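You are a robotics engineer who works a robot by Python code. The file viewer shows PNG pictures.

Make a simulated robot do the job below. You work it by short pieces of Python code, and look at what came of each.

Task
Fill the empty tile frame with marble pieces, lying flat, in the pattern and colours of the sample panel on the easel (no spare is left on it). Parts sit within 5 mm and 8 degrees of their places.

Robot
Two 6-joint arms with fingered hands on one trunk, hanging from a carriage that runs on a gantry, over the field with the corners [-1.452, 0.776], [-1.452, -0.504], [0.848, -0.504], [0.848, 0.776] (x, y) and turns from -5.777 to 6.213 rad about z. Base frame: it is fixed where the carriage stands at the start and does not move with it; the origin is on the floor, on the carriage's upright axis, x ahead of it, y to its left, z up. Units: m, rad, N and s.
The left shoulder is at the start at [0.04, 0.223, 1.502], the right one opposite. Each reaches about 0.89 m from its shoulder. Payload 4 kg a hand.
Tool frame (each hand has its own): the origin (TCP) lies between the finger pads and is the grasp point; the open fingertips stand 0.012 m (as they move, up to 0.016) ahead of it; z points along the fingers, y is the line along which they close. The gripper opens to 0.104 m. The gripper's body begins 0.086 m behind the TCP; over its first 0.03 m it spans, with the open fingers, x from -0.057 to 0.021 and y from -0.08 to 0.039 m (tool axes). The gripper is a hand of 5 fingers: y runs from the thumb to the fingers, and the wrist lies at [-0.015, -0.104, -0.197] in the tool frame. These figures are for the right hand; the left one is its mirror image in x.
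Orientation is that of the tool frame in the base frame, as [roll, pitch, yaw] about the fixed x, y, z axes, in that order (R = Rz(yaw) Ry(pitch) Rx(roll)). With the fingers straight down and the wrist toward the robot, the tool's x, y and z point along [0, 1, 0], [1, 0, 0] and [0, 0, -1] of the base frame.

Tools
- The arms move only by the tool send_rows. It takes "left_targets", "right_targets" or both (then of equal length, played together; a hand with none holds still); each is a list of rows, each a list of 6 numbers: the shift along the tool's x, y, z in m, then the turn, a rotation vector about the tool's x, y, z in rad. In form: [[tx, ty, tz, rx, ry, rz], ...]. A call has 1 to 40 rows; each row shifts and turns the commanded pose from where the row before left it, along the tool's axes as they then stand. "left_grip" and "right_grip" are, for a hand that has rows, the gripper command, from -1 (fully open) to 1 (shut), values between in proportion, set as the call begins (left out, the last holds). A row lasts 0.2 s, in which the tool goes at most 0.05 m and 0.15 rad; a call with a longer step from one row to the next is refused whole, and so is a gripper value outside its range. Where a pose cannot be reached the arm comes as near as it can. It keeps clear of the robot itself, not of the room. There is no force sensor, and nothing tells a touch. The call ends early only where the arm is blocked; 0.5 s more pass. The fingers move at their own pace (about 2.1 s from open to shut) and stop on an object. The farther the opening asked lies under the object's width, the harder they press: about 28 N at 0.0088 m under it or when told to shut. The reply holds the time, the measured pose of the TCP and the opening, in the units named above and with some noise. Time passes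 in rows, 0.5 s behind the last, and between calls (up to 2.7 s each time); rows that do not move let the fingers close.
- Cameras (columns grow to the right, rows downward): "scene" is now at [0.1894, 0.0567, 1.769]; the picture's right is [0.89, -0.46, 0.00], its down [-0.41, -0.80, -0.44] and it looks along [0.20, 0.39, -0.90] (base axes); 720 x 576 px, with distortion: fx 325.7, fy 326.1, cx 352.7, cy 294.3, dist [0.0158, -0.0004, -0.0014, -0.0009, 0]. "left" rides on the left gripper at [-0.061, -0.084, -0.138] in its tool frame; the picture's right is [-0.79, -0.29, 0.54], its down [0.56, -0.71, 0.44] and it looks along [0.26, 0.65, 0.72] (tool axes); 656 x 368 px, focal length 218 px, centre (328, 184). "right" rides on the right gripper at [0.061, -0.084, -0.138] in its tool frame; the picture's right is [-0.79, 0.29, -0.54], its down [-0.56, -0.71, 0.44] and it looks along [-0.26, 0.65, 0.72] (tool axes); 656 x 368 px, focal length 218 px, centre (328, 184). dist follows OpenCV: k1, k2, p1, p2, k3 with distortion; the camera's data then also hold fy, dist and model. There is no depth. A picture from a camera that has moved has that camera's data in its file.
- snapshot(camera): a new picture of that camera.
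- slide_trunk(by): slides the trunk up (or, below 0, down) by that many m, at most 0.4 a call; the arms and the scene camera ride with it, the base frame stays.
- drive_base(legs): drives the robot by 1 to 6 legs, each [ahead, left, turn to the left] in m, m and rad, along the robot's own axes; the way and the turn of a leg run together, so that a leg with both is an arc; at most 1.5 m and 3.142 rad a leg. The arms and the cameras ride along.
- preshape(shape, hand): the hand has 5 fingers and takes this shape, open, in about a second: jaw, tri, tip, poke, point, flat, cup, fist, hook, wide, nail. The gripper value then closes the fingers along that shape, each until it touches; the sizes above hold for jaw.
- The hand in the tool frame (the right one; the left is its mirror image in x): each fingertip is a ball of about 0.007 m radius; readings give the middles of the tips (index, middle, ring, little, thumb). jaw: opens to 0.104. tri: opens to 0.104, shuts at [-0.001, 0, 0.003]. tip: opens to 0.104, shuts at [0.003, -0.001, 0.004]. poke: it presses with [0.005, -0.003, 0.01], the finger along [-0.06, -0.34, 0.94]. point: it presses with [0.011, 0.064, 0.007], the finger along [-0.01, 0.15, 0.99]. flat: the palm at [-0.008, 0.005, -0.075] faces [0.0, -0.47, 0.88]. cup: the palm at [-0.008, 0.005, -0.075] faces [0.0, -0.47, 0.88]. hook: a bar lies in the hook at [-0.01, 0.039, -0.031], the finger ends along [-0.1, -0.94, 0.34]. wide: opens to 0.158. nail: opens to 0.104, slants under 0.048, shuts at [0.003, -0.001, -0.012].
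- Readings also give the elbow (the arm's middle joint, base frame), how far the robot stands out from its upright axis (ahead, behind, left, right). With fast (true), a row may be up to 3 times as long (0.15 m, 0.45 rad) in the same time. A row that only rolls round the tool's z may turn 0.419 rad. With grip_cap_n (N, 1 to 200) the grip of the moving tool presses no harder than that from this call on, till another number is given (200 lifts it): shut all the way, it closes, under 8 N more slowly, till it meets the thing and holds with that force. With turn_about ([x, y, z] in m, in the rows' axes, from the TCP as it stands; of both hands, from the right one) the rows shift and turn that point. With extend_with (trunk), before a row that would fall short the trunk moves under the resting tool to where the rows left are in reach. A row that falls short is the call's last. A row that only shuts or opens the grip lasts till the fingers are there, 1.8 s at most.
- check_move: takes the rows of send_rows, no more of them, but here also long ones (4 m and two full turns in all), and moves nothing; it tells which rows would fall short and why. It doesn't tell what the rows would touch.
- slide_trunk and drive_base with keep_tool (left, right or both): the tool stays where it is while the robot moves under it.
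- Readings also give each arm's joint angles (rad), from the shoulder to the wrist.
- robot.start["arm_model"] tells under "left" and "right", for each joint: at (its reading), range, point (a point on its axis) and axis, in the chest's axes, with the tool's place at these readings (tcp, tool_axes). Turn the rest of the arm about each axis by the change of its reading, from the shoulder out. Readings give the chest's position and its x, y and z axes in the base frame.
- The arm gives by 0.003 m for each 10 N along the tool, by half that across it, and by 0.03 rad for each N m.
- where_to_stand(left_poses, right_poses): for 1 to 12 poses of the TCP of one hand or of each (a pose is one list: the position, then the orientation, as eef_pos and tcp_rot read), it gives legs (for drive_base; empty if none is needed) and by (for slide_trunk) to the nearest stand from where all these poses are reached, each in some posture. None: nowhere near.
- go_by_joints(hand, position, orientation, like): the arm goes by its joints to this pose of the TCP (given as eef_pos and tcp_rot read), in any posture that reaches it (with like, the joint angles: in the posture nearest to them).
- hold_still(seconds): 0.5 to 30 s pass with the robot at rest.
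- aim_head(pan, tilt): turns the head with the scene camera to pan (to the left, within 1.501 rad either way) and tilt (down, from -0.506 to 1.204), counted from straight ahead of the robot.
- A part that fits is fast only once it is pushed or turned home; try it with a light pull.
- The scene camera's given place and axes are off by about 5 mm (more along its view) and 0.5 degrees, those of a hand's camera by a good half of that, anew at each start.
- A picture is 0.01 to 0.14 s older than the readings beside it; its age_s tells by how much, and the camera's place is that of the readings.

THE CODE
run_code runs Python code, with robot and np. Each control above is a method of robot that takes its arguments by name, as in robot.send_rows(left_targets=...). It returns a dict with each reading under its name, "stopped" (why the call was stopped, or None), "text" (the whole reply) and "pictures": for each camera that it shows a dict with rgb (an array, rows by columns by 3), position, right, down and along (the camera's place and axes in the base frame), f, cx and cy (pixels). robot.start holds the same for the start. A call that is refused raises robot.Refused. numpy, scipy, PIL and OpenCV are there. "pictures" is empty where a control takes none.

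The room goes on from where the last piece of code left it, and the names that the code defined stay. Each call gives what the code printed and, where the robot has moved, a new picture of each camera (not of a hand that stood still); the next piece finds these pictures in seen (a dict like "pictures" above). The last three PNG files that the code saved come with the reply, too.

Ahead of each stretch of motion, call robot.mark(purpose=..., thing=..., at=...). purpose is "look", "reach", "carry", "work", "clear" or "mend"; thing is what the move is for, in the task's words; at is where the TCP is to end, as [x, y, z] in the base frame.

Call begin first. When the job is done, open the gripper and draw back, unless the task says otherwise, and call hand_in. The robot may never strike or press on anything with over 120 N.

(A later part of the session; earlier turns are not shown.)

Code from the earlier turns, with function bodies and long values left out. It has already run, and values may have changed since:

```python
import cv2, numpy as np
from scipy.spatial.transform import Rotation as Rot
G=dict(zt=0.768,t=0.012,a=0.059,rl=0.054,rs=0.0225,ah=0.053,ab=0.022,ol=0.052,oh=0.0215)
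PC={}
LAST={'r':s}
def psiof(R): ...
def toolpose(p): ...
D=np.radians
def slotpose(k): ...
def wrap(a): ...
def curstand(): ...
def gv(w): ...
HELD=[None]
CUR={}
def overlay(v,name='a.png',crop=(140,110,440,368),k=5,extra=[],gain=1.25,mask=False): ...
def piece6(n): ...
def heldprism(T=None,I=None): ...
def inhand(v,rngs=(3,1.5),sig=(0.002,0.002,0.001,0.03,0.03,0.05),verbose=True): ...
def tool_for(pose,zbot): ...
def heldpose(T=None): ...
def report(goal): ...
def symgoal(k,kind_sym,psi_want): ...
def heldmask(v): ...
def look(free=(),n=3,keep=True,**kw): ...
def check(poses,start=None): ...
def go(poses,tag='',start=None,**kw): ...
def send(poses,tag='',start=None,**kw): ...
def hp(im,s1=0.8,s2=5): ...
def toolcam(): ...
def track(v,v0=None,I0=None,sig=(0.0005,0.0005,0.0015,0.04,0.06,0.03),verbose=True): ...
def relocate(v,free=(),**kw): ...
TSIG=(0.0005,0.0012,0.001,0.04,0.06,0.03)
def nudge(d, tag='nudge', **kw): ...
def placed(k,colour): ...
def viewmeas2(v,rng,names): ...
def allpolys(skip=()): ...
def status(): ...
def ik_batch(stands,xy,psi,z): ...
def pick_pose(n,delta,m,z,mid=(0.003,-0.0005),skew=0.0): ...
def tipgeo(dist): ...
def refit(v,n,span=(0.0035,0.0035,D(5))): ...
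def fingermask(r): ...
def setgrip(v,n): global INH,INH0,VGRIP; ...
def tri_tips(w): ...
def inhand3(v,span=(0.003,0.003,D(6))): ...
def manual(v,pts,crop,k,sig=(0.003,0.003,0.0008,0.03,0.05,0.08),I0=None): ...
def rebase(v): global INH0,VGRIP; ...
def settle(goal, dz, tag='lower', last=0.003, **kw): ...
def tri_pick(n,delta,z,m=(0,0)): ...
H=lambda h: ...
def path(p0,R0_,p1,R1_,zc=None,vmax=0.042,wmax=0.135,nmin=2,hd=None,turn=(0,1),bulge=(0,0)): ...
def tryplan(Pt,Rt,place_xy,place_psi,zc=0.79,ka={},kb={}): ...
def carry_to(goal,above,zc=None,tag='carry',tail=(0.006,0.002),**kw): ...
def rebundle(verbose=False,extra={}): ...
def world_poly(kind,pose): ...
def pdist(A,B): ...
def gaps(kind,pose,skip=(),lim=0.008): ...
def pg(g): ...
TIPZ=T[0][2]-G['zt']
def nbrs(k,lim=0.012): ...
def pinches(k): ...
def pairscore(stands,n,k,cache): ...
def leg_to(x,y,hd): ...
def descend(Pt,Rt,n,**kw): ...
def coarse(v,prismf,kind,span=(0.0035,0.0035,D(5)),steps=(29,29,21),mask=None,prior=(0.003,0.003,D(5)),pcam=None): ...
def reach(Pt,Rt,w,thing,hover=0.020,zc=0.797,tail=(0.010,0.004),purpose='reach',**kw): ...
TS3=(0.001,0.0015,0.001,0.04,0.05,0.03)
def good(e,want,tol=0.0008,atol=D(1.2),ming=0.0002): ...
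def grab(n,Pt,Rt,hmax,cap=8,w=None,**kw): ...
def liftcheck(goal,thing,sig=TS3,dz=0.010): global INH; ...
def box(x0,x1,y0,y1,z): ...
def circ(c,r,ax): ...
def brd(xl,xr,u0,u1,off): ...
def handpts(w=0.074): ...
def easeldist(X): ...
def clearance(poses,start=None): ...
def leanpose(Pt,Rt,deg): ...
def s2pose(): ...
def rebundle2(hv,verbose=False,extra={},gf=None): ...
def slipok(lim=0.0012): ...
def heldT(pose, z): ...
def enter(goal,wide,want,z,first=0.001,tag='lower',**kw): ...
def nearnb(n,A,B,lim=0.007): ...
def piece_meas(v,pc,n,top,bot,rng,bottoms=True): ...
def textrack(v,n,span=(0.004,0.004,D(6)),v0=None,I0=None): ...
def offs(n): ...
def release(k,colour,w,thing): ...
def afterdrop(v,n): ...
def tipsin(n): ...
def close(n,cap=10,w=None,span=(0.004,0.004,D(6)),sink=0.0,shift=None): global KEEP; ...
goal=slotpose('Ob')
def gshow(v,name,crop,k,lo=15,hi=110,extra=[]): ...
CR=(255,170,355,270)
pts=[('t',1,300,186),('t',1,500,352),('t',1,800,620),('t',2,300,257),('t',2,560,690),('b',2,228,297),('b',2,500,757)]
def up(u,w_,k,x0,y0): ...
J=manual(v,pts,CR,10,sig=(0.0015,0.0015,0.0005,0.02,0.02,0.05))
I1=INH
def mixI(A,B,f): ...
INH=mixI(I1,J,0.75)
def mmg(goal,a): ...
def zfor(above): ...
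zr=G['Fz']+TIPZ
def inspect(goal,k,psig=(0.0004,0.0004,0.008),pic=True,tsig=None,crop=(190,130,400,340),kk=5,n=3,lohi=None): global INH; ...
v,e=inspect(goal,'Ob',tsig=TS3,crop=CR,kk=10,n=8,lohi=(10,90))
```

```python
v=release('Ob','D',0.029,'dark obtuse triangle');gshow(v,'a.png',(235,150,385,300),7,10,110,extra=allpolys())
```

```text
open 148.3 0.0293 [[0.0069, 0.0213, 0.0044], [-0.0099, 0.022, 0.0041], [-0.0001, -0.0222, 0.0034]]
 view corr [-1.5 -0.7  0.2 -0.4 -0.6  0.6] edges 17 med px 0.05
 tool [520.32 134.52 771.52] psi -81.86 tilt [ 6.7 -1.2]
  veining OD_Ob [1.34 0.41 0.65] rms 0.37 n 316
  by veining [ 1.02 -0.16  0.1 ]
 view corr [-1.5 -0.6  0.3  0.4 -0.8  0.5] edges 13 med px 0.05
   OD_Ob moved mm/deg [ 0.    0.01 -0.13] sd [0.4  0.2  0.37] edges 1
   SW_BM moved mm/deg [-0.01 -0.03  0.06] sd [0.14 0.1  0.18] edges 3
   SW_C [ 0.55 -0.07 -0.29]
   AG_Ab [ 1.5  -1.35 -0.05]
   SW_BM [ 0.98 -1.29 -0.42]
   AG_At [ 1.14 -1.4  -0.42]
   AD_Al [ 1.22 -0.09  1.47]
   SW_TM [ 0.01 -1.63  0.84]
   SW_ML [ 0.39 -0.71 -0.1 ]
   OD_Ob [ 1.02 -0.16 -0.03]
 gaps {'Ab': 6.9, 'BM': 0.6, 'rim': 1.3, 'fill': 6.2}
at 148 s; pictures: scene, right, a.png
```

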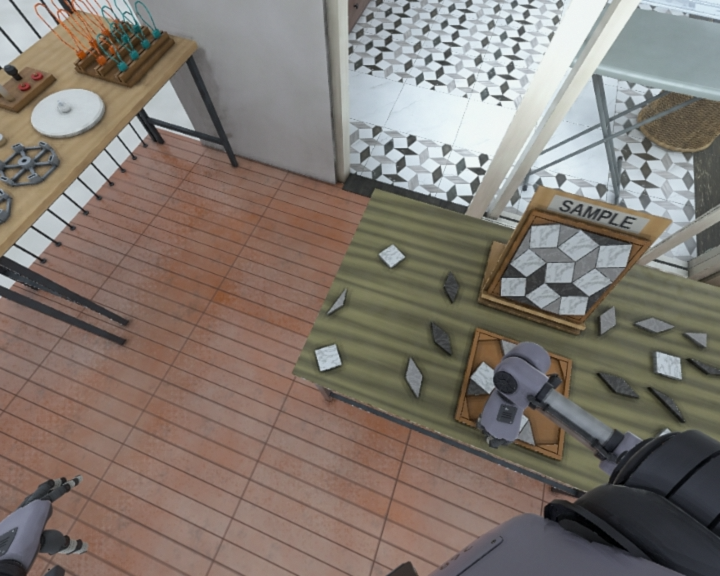

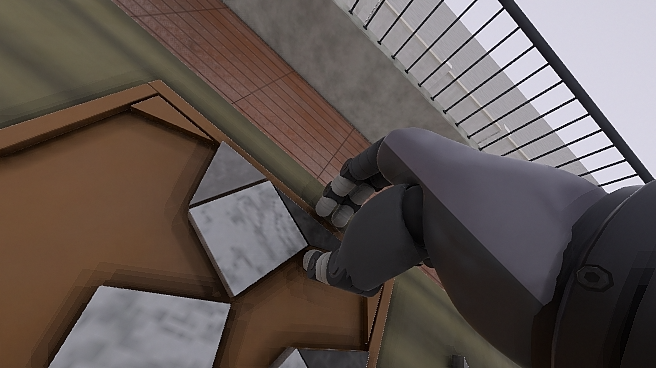

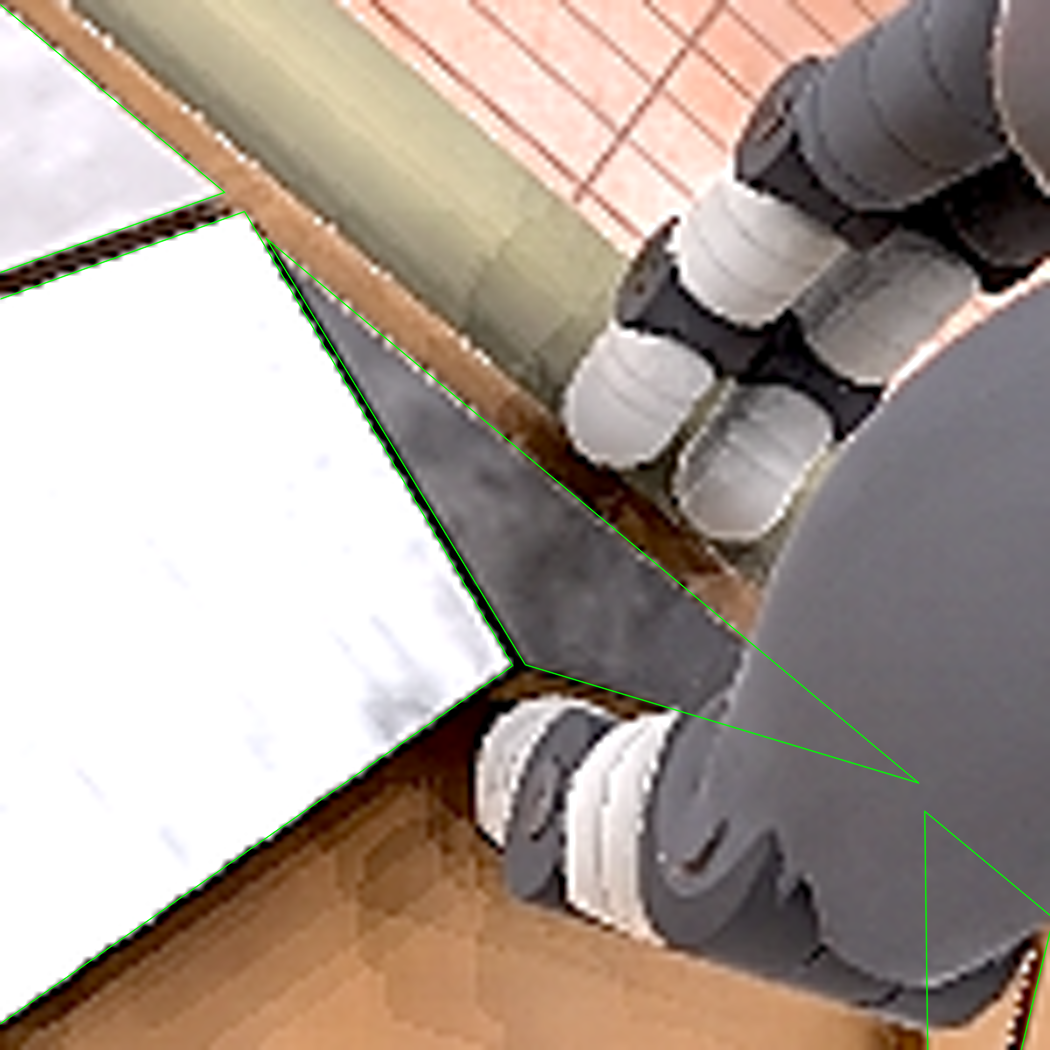

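```python
n='OG1';MO=(0.0033,0.0022)
Pt,Rt=tri_pick(n,186,H(0.002),MO);print(Pt,np.degrees(psiof(Rt)))
Q=tryplan(Pt,Rt,slotpose('Ol'),D(187))
r=reach(Pt,Rt,0.036,'grey obtuse triangle')
v=look([n]);overlay(v,crop=(190,130,400,340),k=5,gain=1.5)
```

```text
[0.0477 0.3065 0.7581] 173.12084264590467
 rows 19 14 margin 0.11 0.11 err 0.0000 q5 [-1.67 -0.52] step 0.19 pick q [ 0.29 -0.08  0.    1.18  0.33 -0.94 -0.7 ]
 sim margin 0.11 q5 [-1.67 -1.  ] max step 0.12
reach rows 19 t 152.7 aim [ 47.65 306.46 778.13] psi 173.12 w 0.036 
 view corr [ 0.1  0.8 -0.4 -0.4  0.1 -1. ] edges 7 med px 0.09
   OG1 moved mm/deg [-0.24  0.68  0.1 ] sd [0.43 0.55 0.28] edges 4
 tool [ 48.92 308.81 780.03] psi 173.01 tilt [-5.3  2.5]
at 153 s; pictures: scene, right, a.png
```

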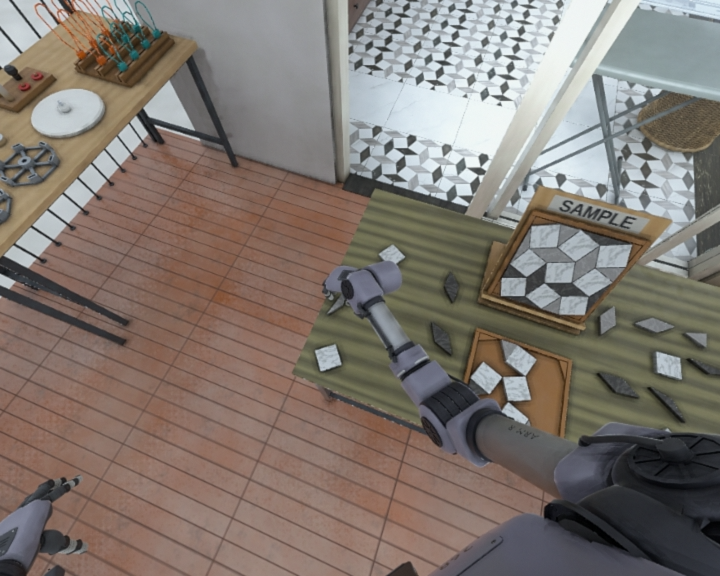

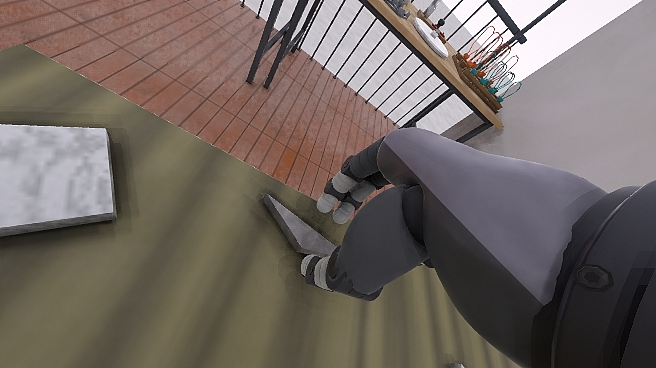

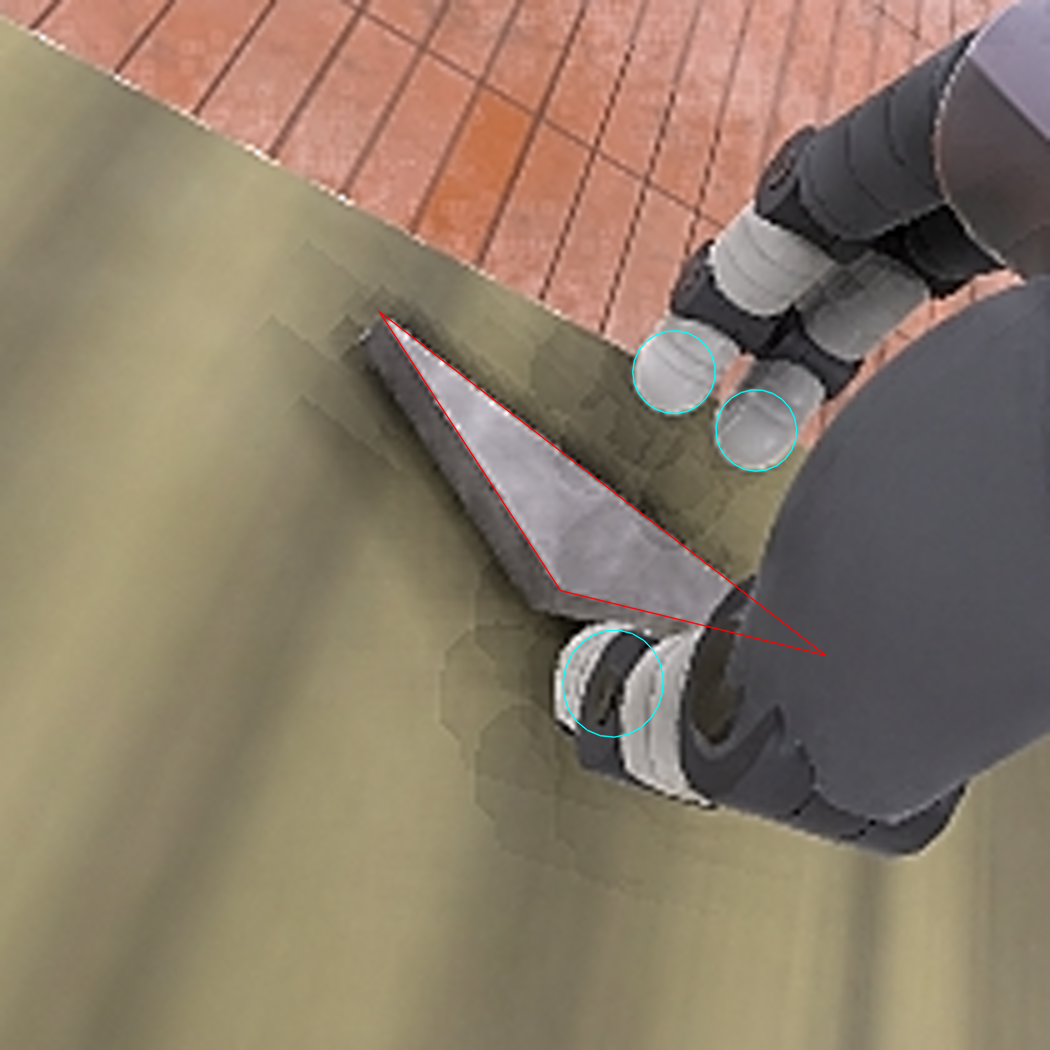

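```python
def grab2(n,Pt,Rt,cap,w,hlo=0.001,hhi=0.003,tol=0.0012):
    v=descend(Pt,Rt,n);P,R=CUR['T'];print(' tips',tipsin(n).tolist());d=R.T@(Pt-P);h=P[2]-H(0)
    if np.linalg.norm(d)>0.0035: print('NOT CLOSED');return v
    if h>hhi+0.0008: return close(n,cap=cap,w=w,sink=P[2]-Pt[2])
    sh=np.array([d[0] if abs(d[0])>tol else 0,0,d[2] if not hlo<h<hhi else 0])
    return close(n,cap=cap,w=w,shift=sh if sh.any() else None)
Pt,Rt=tri_pick(n,186,H(0.002),MO)
v=grab2(n,Pt,Rt,6,0.012)
if HELD[0]:
    goal=slotpose('Ol');v=liftcheck(goal,'grey obtuse triangle',sig=TS3,dz=0.008)
    overlay(v,crop=(220,150,380,310),k=7,gain=1.6,extra=heldprism())
```

```text
down rows 3 t 153.8 aim [ 47.41 307.15 758.13] psi 173.22 w 0.036 
 view corr [ 0.2 -0.  -0.6  0.5 -0.1 -0.4] edges 6 med px 0.20
   OG1 moved mm/deg [ 0.1  -0.07  0.04] sd [0.26 0.26 0.2 ] edges 3
 tool [ 47.   306.09 757.07] psi 173.03 tilt [ 6.2 -1.7]
 off aim [-0.41 -1.06 -1.05] tips over table 0.9
 tips [[-21.9, -9.7, 8.5], [-23.3, 8.5, 8.4], [28.9, 3.6, 10.4]]
close 155.4 0.0193 [[0.0077, 0.0161, 0.0036], [-0.0109, 0.0145, 0.0028], [0.0003, -0.0162, 0.0037]]
 view corr [-0.1  0.4 -0.3 -0.2 -0.3 -0.3] edges 3 med px 0.20
 tool [ 46.35 305.43 757.27] psi 173.08 tilt [ 8.2 -4.3]
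  coarse OG1 [-1.71  0.29 -0.6 ] score 6.5 3
 view corr [ 0.   0.5 -0.3 -0.3 -0.2 -0.1] edges 6 med px 0.11
   OG1 moved mm/deg [-0.22 -0.46  0.17] sd [0.48 0.49 0.35] edges 3
 in hand [0.25 4.14 0.82] yaw -83.75
 pushed by [-1.94 -0.18 -0.43] tips [[-11.1, -8.7, 9.1], [-11.5, 10.0, 9.9], [20.2, 2.2, 9.3]]
lift rows 2 t 156.2 aim [ 46.42 305.5  765.32] psi 173.07 w 0.0193 
[[0.0077, 0.0161, 0.0036], [-0.0109, 0.0145, 0.0028], [-0.0002, -0.0154, 0.0012]]
 view corr [ 0.3 -0.5 -0.   0.4  0.2  0.5] edges 3 med px 0.18
 tool [ 46.29 305.05 765.32] psi 173.13 tilt [ 4.8 -2.6]
 slip [ 0.2  -0.23 -0.48 -0.18 -0.66  0.03] sd [0.24 0.35 0.57 1.57 1.17 0.72] rms 0.20 n 432 px shift [-0.09 -0.03]
at 156 s; pictures: scene, right, a.png
```

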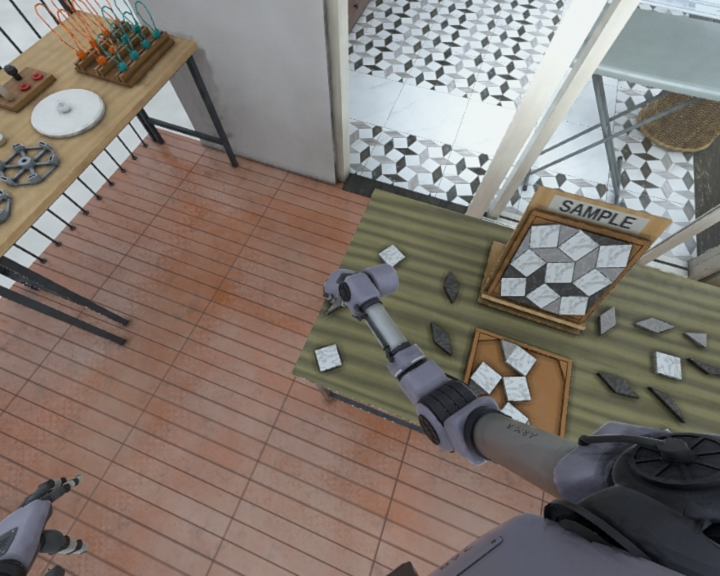

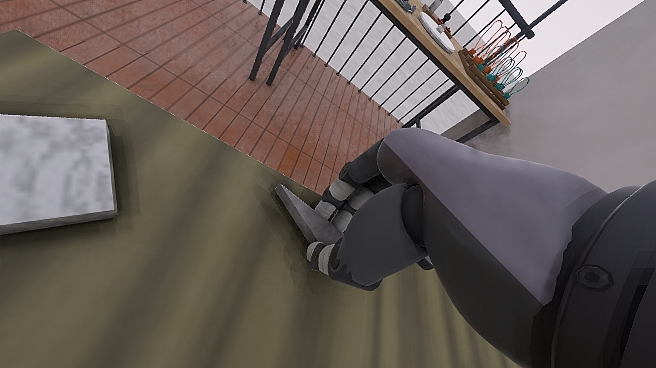

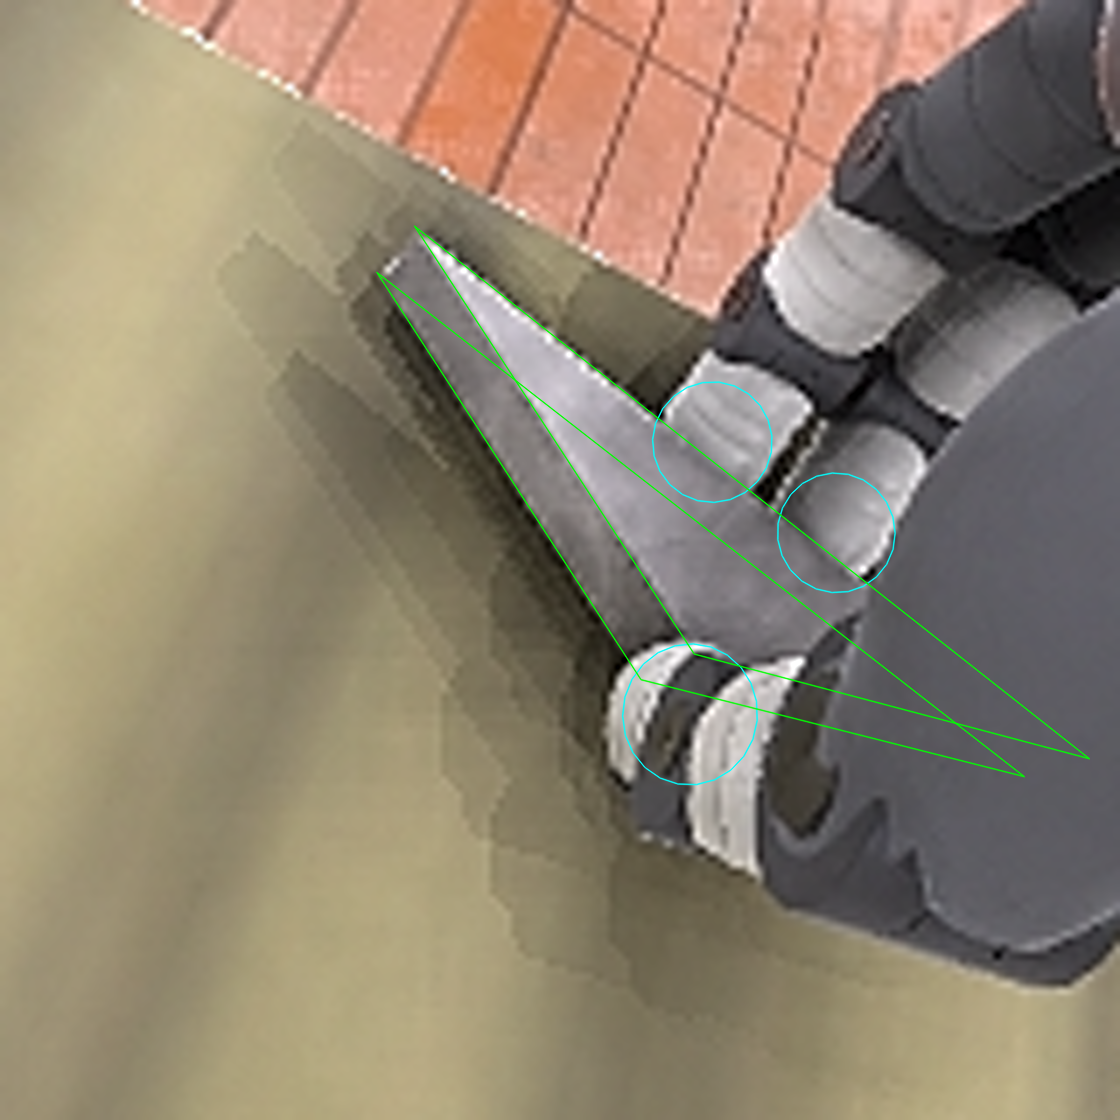

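```python
r=carry_to(goal+[-0.0008,0.0025,0],0.0160)
v,e=inspect(goal,'Ol',tsig=TS3,crop=(220,150,380,310),kk=7,n=5);status();print(LAST['r']['right_grip_width'],tipsin('SW_ML').tolist())
```

```text
sim margin 0.11 q5 [-1.14 -0.52] max step 0.17
carry rows 15 t 159.6 aim [455.88 285.1  780.56] psi -173.72 w 0.0182 
 view corr [ 0.2 -0.6  0.1 -0.3 -1.   1.7] edges 38 med px 0.12
   AD_Al moved mm/deg [ 0.05 -0.31 -0.18] sd [0.17 0.14 0.32] edges 3
   SW_ML moved mm/deg [ 0.16 -0.02 -0.1 ] sd [0.07 0.09 0.15] edges 4
 tool [457.23 286.86 779.82] psi -173.56 tilt [ 11.  -11.5]
 slip [-0.05  0.04 -0.01  0.26  0.45 -0.25] sd [0.36 0.54 0.82 2.13 2.01 1.24] rms 0.43 n 418 px shift [ 0.11 -0.  ]
 held piece off goal mm/deg [0.26 4.47 0.44] above floor 14.8 tilt deg [-0.42  0.95]
 gaps {'ML': 3.7, 'rim': 1.4, 'fill': 1.1} tips over rim 10.0
   SW_C [ 0.55 -0.07 -0.29]
   AG_Ab [ 1.5  -1.35 -0.05]
   SW_BM [ 0.98 -1.29 -0.42]
   AG_At [ 1.14 -1.4  -0.42]
   AD_Al [ 1.27 -0.4   1.28]
   SW_TM [ 0.01 -1.63  0.84]
   SW_ML [ 0.54 -0.73 -0.21]
   OD_Ob [ 1.02 -0.16 -0.03]
0.0182 [[53.0, -16.4, 24.0], [60.4, -31.9, 24.0], [29.4, -38.6, 26.6]]
at 160 s; pictures: scene, right, a.png
```

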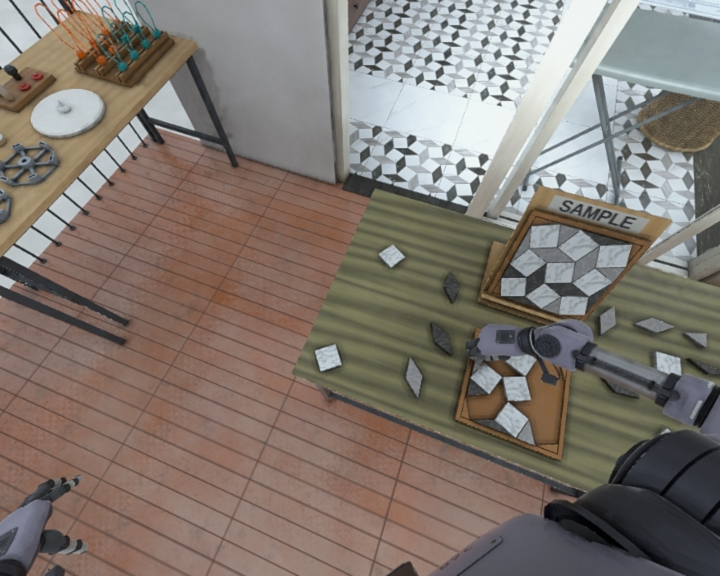

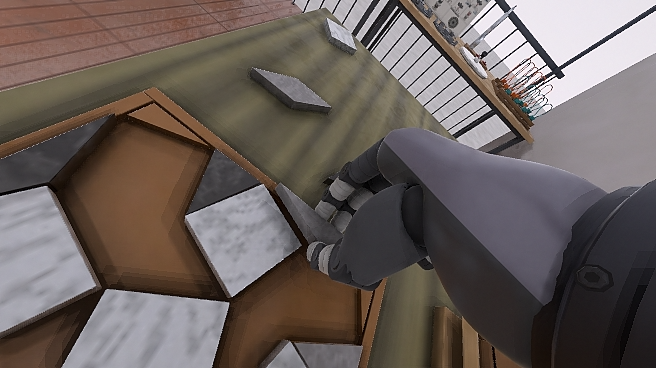

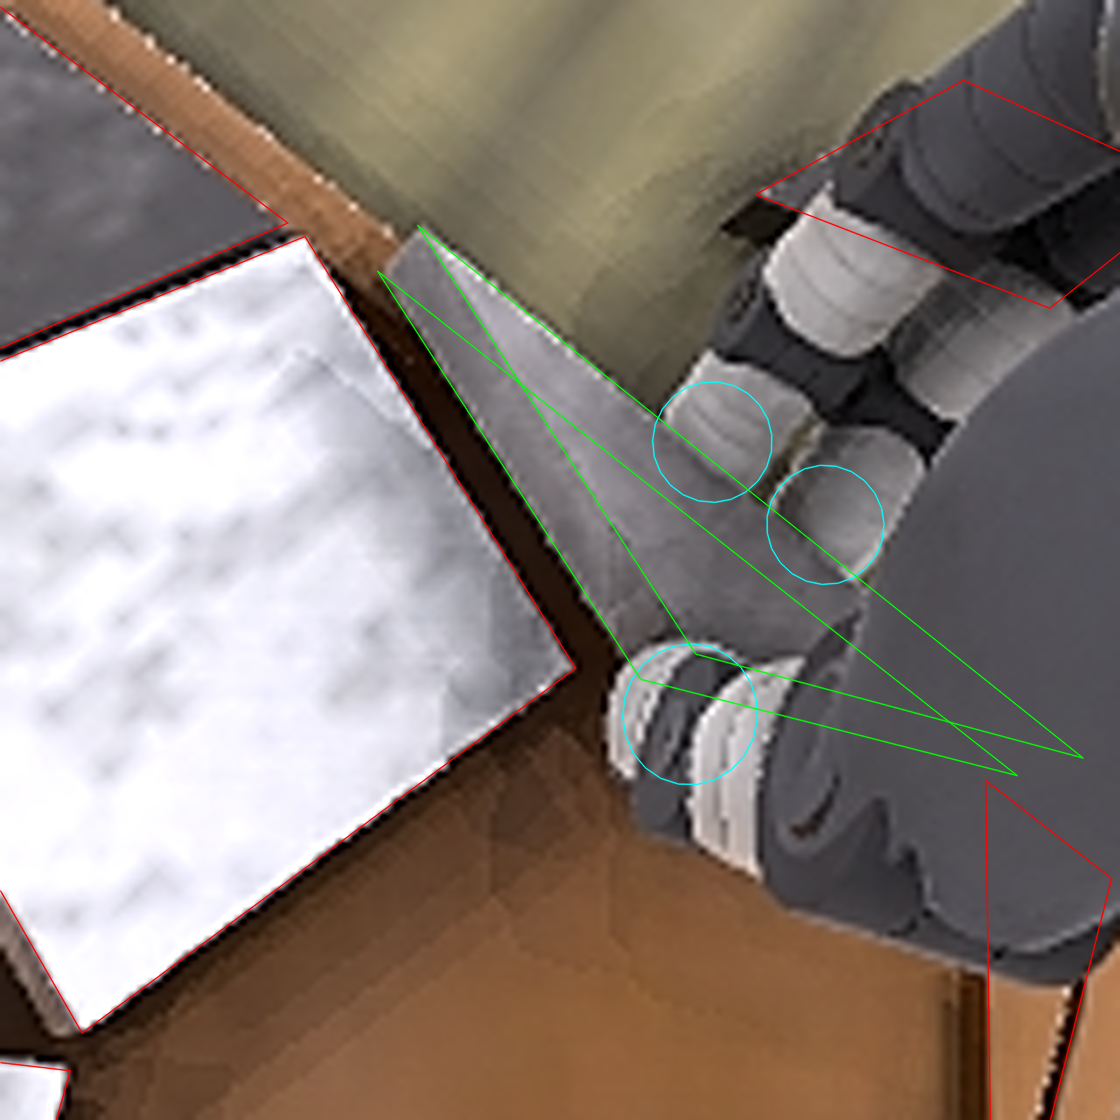

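```python
r=go([heldT(mmg(goal,(0.2,2.4)),zfor(0.0125)),heldT(mmg(goal,(0.4,2.0)),zfor(0.0075)),heldT(mmg(goal,(0.0,1.6)),zr+0.0002)],'lower')
v,e=inspect(goal,'Ol',tsig=TS3,crop=(220,150,380,310),kk=7,n=5);print(LAST['r']['right_grip_width'],tipsin('SW_ML').tolist())
```

```text
lower rows 3 t 160.6 aim [456.98 283.96 770.07] psi -174.00 w 0.0185 
 view corr [ 0.4  0.  -0.4  1.6 -0.6  0.6] edges 33 med px 0.09
   AD_Al moved mm/deg [-0.08 -0.09 -0.08] sd [0.16 0.13 0.31] edges 3
   SW_ML moved mm/deg [-0.21 -0.12  0.06] sd [0.08 0.09 0.15] edges 3
 tool [455.06 283.83 770.56] psi -173.94 tilt [ 10.3 -10.5]
 slip [ 0.02 -0.15 -0.12  0.2   0.57 -0.27] sd [0.37 0.55 0.82 2.15 2.08 1.26] rms 0.43 n 418 px shift [0.05 0.11]
 held piece off goal mm/deg [-1.72  1.42  0.07] above floor 5.7 tilt deg [-0.33  1.01]
 gaps {'ML': 4.5, 'rim': -0.3, 'fill': 3.6} tips over rim 0.7
0.0185 [[53.8, -13.1, 14.7], [61.1, -28.7, 14.7], [30.0, -35.1, 17.3]]
at 161 s; pictures: scene, right, a.png
```

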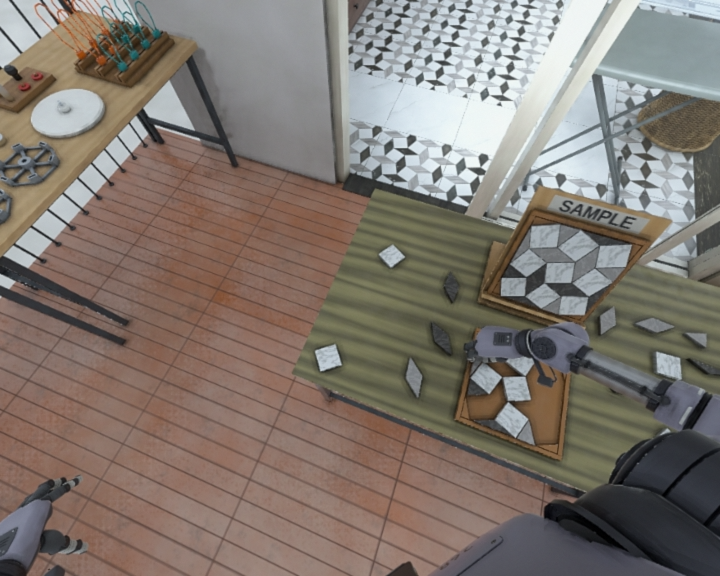

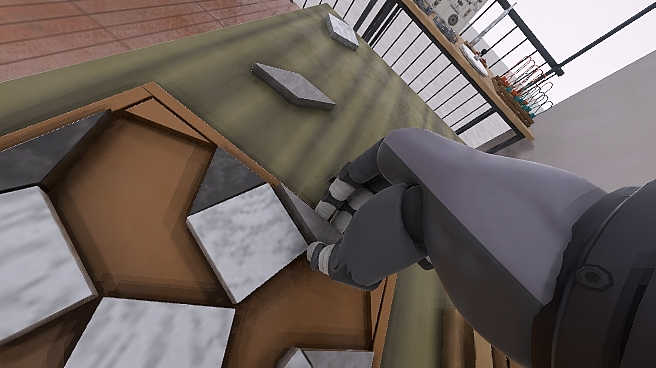

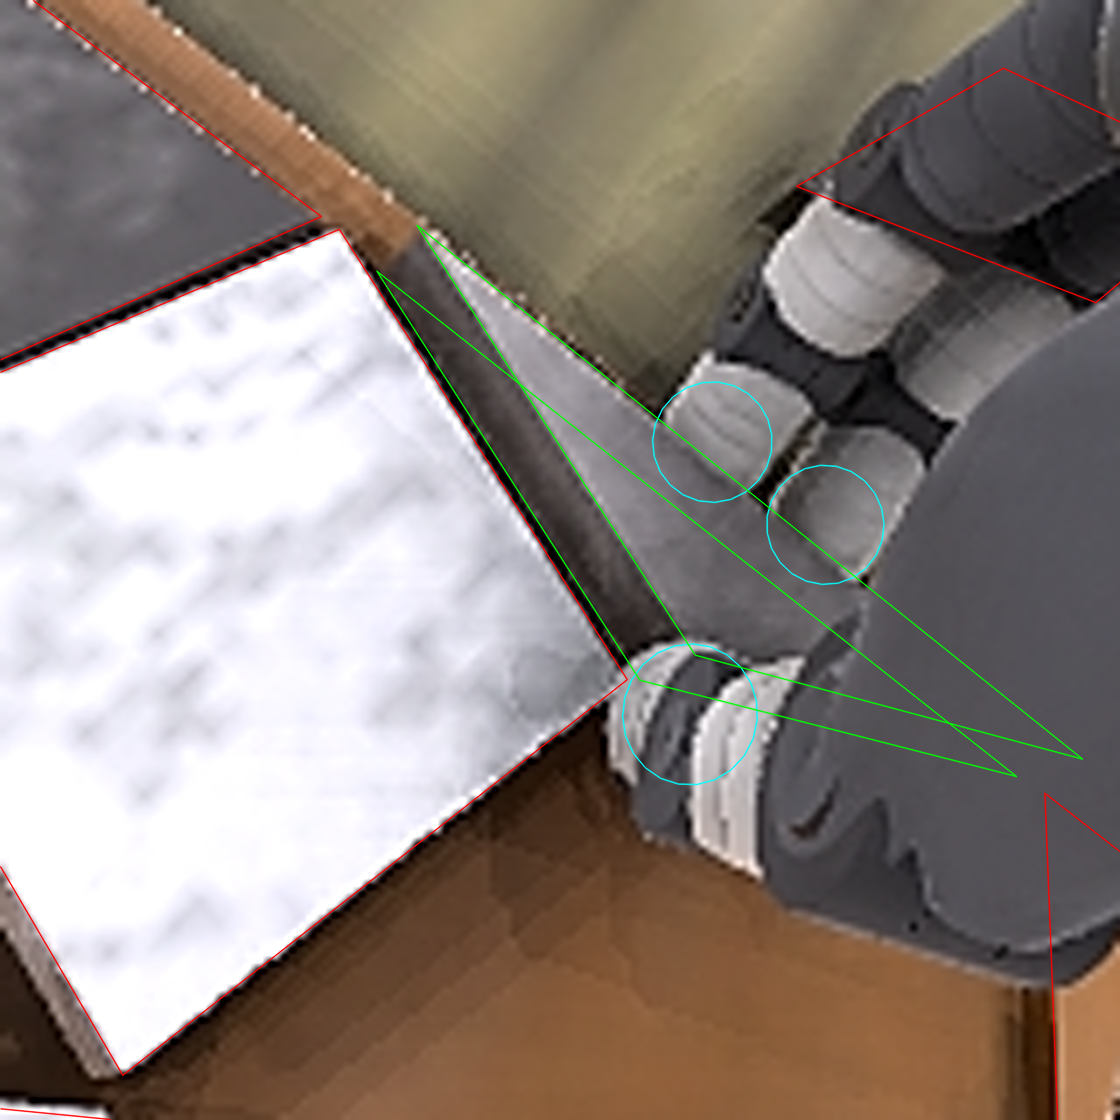

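```python
r=go([heldT(mmg(goal,(0.0,1.4)),CUR['T'][0][2]),heldT(mmg(goal,(-0.1,1.4)),zr+0.0001)],'lower')
v,e=inspect(goal,'Ol',tsig=TS3,crop=(220,150,380,310),kk=7,n=5);print(LAST['r']['right_grip_width'],tipsin('SW_ML').tolist())
```

```text
lower rows 2 t 161.2 aim [456.68 283.8  769.97] psi -174.02 w 0.0185 
 view corr [ 0.   0.4 -0.  -0.2 -1.2  2.5] edges 36 med px 0.10
   AD_Al moved mm/deg [ 0.06  0.03 -0.05] sd [0.16 0.14 0.31] edges 3
   SW_ML moved mm/deg [ 0.13  0.08 -0.  ] sd [0.08 0.09 0.15] edges 3
 tool [456.67 283.95 770.55] psi -174.05 tilt [  7.9 -10. ]
 slip [ 0.03 -0.1  -0.12  0.24  0.58 -0.46] sd [0.35 0.54 0.8  2.13 1.99 1.21] rms 0.43 n 418 px shift [0.04 0.08]
 held piece off goal mm/deg [-0.16  1.53  0.17] above floor 5.6 tilt deg [-0.24  1.  ]
 gaps {'ML': 3.1, 'rim': 1.2, 'fill': 3.7} tips over rim 0.7
0.0185 [[52.5, -13.7, 14.8], [59.7, -29.3, 14.8], [28.6, -35.7, 17.3]]
at 161 s; pictures: scene, a.png
```

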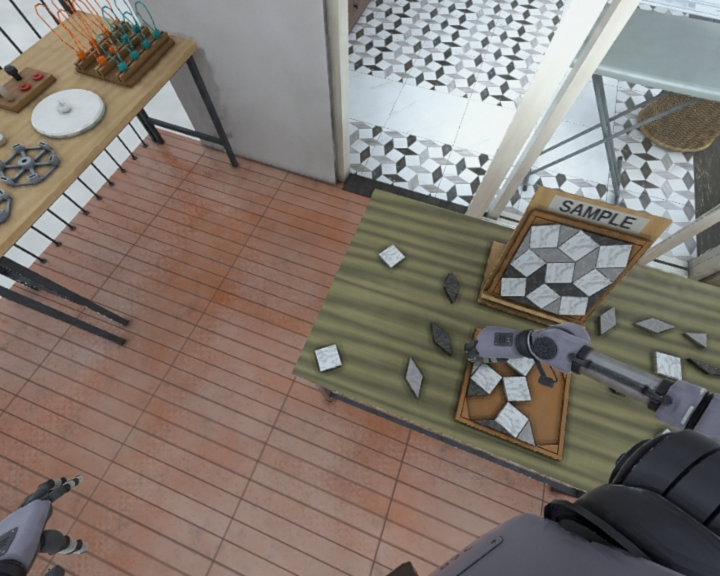

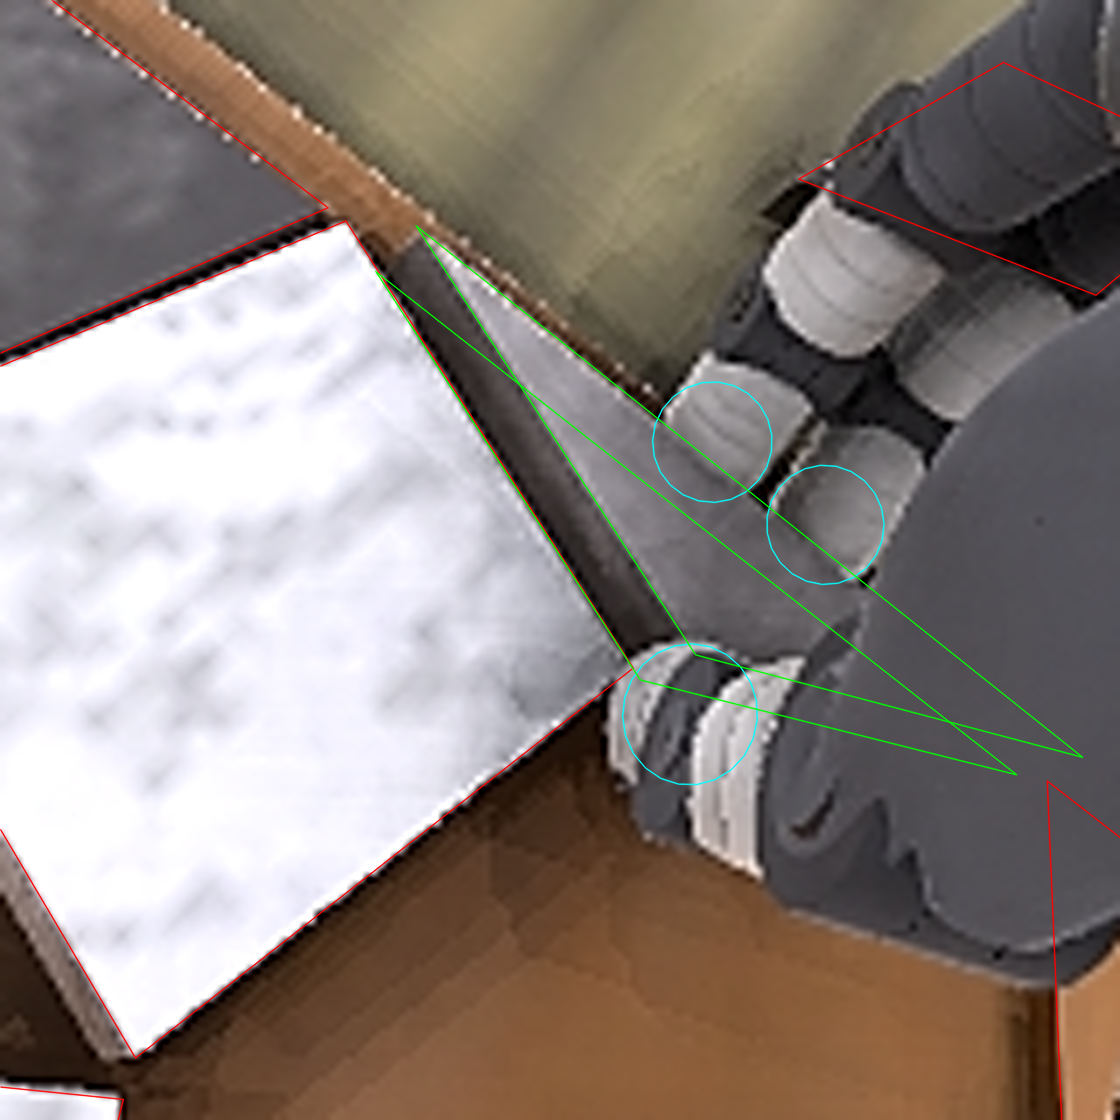

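```python
v=release('Ol','G',0.030,'grey obtuse triangle');overlay(v,crop=(220,150,380,310),k=7,gain=1.6)
print(pg(gaps('S',slotpose('TL'))),pg(gaps('S',slotpose('BL'))))
```

```text
open 162.4 0.03 [[0.0076, 0.0214, 0.0026], [-0.0098, 0.0223, 0.0027], [-0.0014, -0.0211, 0.0024]]
 view corr [-0.5  0.9  0.3 -1.1  0.9 -0.4] edges 38 med px 0.11
 tool [457.65 283.89 770.03] psi -174.01 tilt [ 10.5 -12.3]
  veining OG_Ol [ 2.94 -1.52 -0.32] rms 0.60 n 285
  by veining [ 2.78  0.01 -0.15]
 view corr [-0.5  0.8  0.3 -1.1  0.6 -0.4] edges 38 med px 0.10
   OG_Ol moved mm/deg [-0.47 -0.    0.17] sd [0.14 0.4  0.29] edges 1
   SW_ML moved mm/deg [-0.05 -0.03  0.05] sd [0.07 0.08 0.15] edges 4
   SW_C [ 0.55 -0.07 -0.29]
   AG_Ab [ 1.5  -1.35 -0.05]
   SW_BM [ 0.98 -1.29 -0.42]
   AG_At [ 1.14 -1.4  -0.42]
   AD_Al [ 1.25 -0.46  1.16]
   SW_TM [ 0.01 -1.63  0.84]
   SW_ML [ 0.41 -0.81 -0.1 ]
   OD_Ob [ 1.02 -0.16 -0.03]
   OG_Ol [2.31 0.01 0.02]
 gaps {'Al': 7.3, 'ML': 0.4, 'rim': 3.8, 'fill': 6.1}
{'At': 2.2, 'TM': 3.5, 'ML': 3.5, 'Ol': -0.3, 'rim': 1.8, 'fill': 1.5} {'BM': 3.7, 'Al': 0.8, 'ML': 1.8, 'Ob': 2.4, 'rim': 1.8, 'fill': 1.5}
at 162 s; pictures: scene, right, a.png
```

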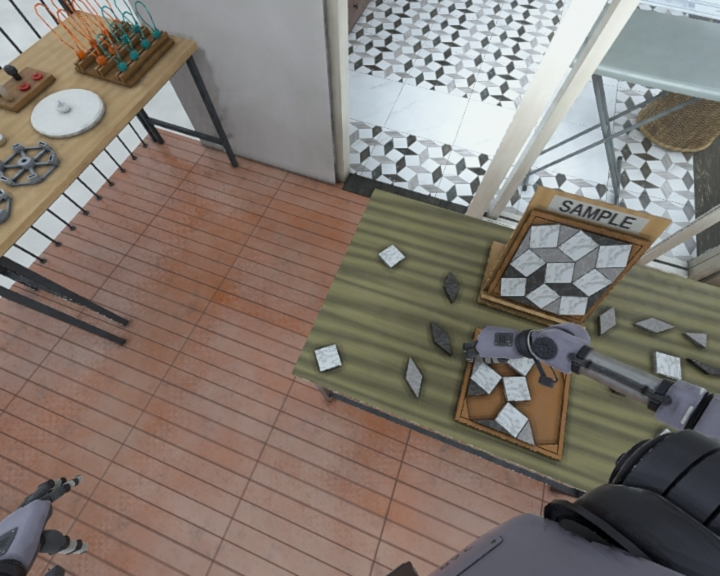

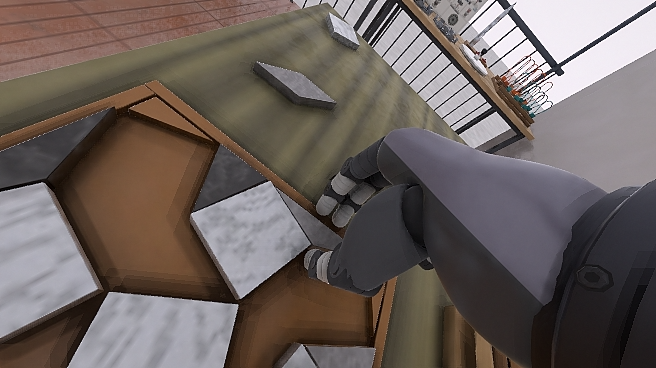

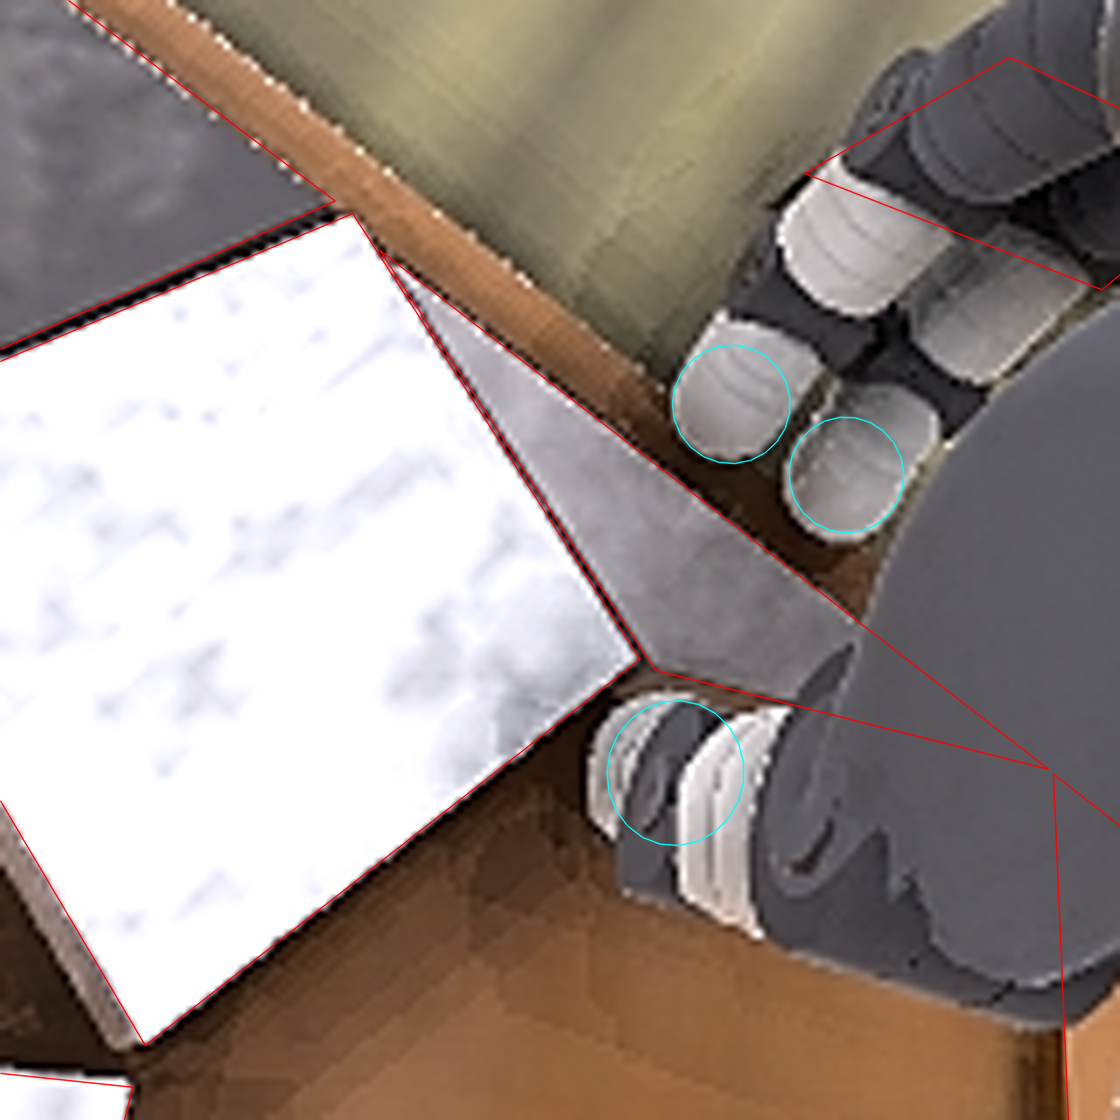

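```python
P,R=CUR['T'];Pe=P+[-0.0082,0.001,0.0]
robot.mark(purpose='work',thing='grey obtuse triangle',at=[*map(float,Pe)])
r=go([(P+[-0.0045,0.001,0.0002],R),(Pe,R)],'push')
n='OG_Ol';PC[n][0]-=0.003;v=look(skip=[n]);afterdrop(v,n);overlay(v,crop=(220,150,380,310),k=7,gain=1.6)
print(pg(gaps('S',slotpose('TL'))))
```

```text
push rows 2 t 163.2 aim [449.42 284.85 770.03] psi -174.00 w 0.0294 
 view corr [ 1.1  0.2 -1.1  0.8  1.1  0.6] edges 32 med px 0.10
 tool [449.37 284.5  768.98] psi -173.96 tilt [ 11.7 -11.3]
  veining OG_Ol [ 0.14 -1.02  0.12] rms 0.69 n 281
  by veining [-0.55 -1.01  0.14]
 view corr [ 1.   0.1 -1.1  0.6  1.5  0.4] edges 33 med px 0.09
   OG_Ol moved mm/deg [-0.82  0.29 -0.3 ] sd [0.13 0.29 0.24] edges 2
   SW_ML moved mm/deg [-0.15 -0.11  0.04] sd [0.08 0.09 0.14] edges 4
   SW_C [ 0.55 -0.07 -0.29]
   AG_Ab [ 1.5  -1.35 -0.05]
   SW_BM [ 0.98 -1.29 -0.42]
   AG_At [ 1.14 -1.4  -0.42]
   AD_Al [ 1.25 -0.46  1.16]
   SW_TM [ 0.01 -1.63  0.84]
   SW_ML [ 0.26 -0.92 -0.07]
   OD_Ob [ 1.02 -0.16 -0.03]
   OG_Ol [-1.36 -0.72 -0.17]
 gaps {'Al': 6.8, 'ML': 3.5, 'rim': -0.0, 'fill': 5.7}
{'At': 2.2, 'TM': 3.5, 'ML': 3.6, 'Ol': 3.2, 'rim': 1.8, 'fill': 1.5}
at 163 s; pictures: scene, right, a.png
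```

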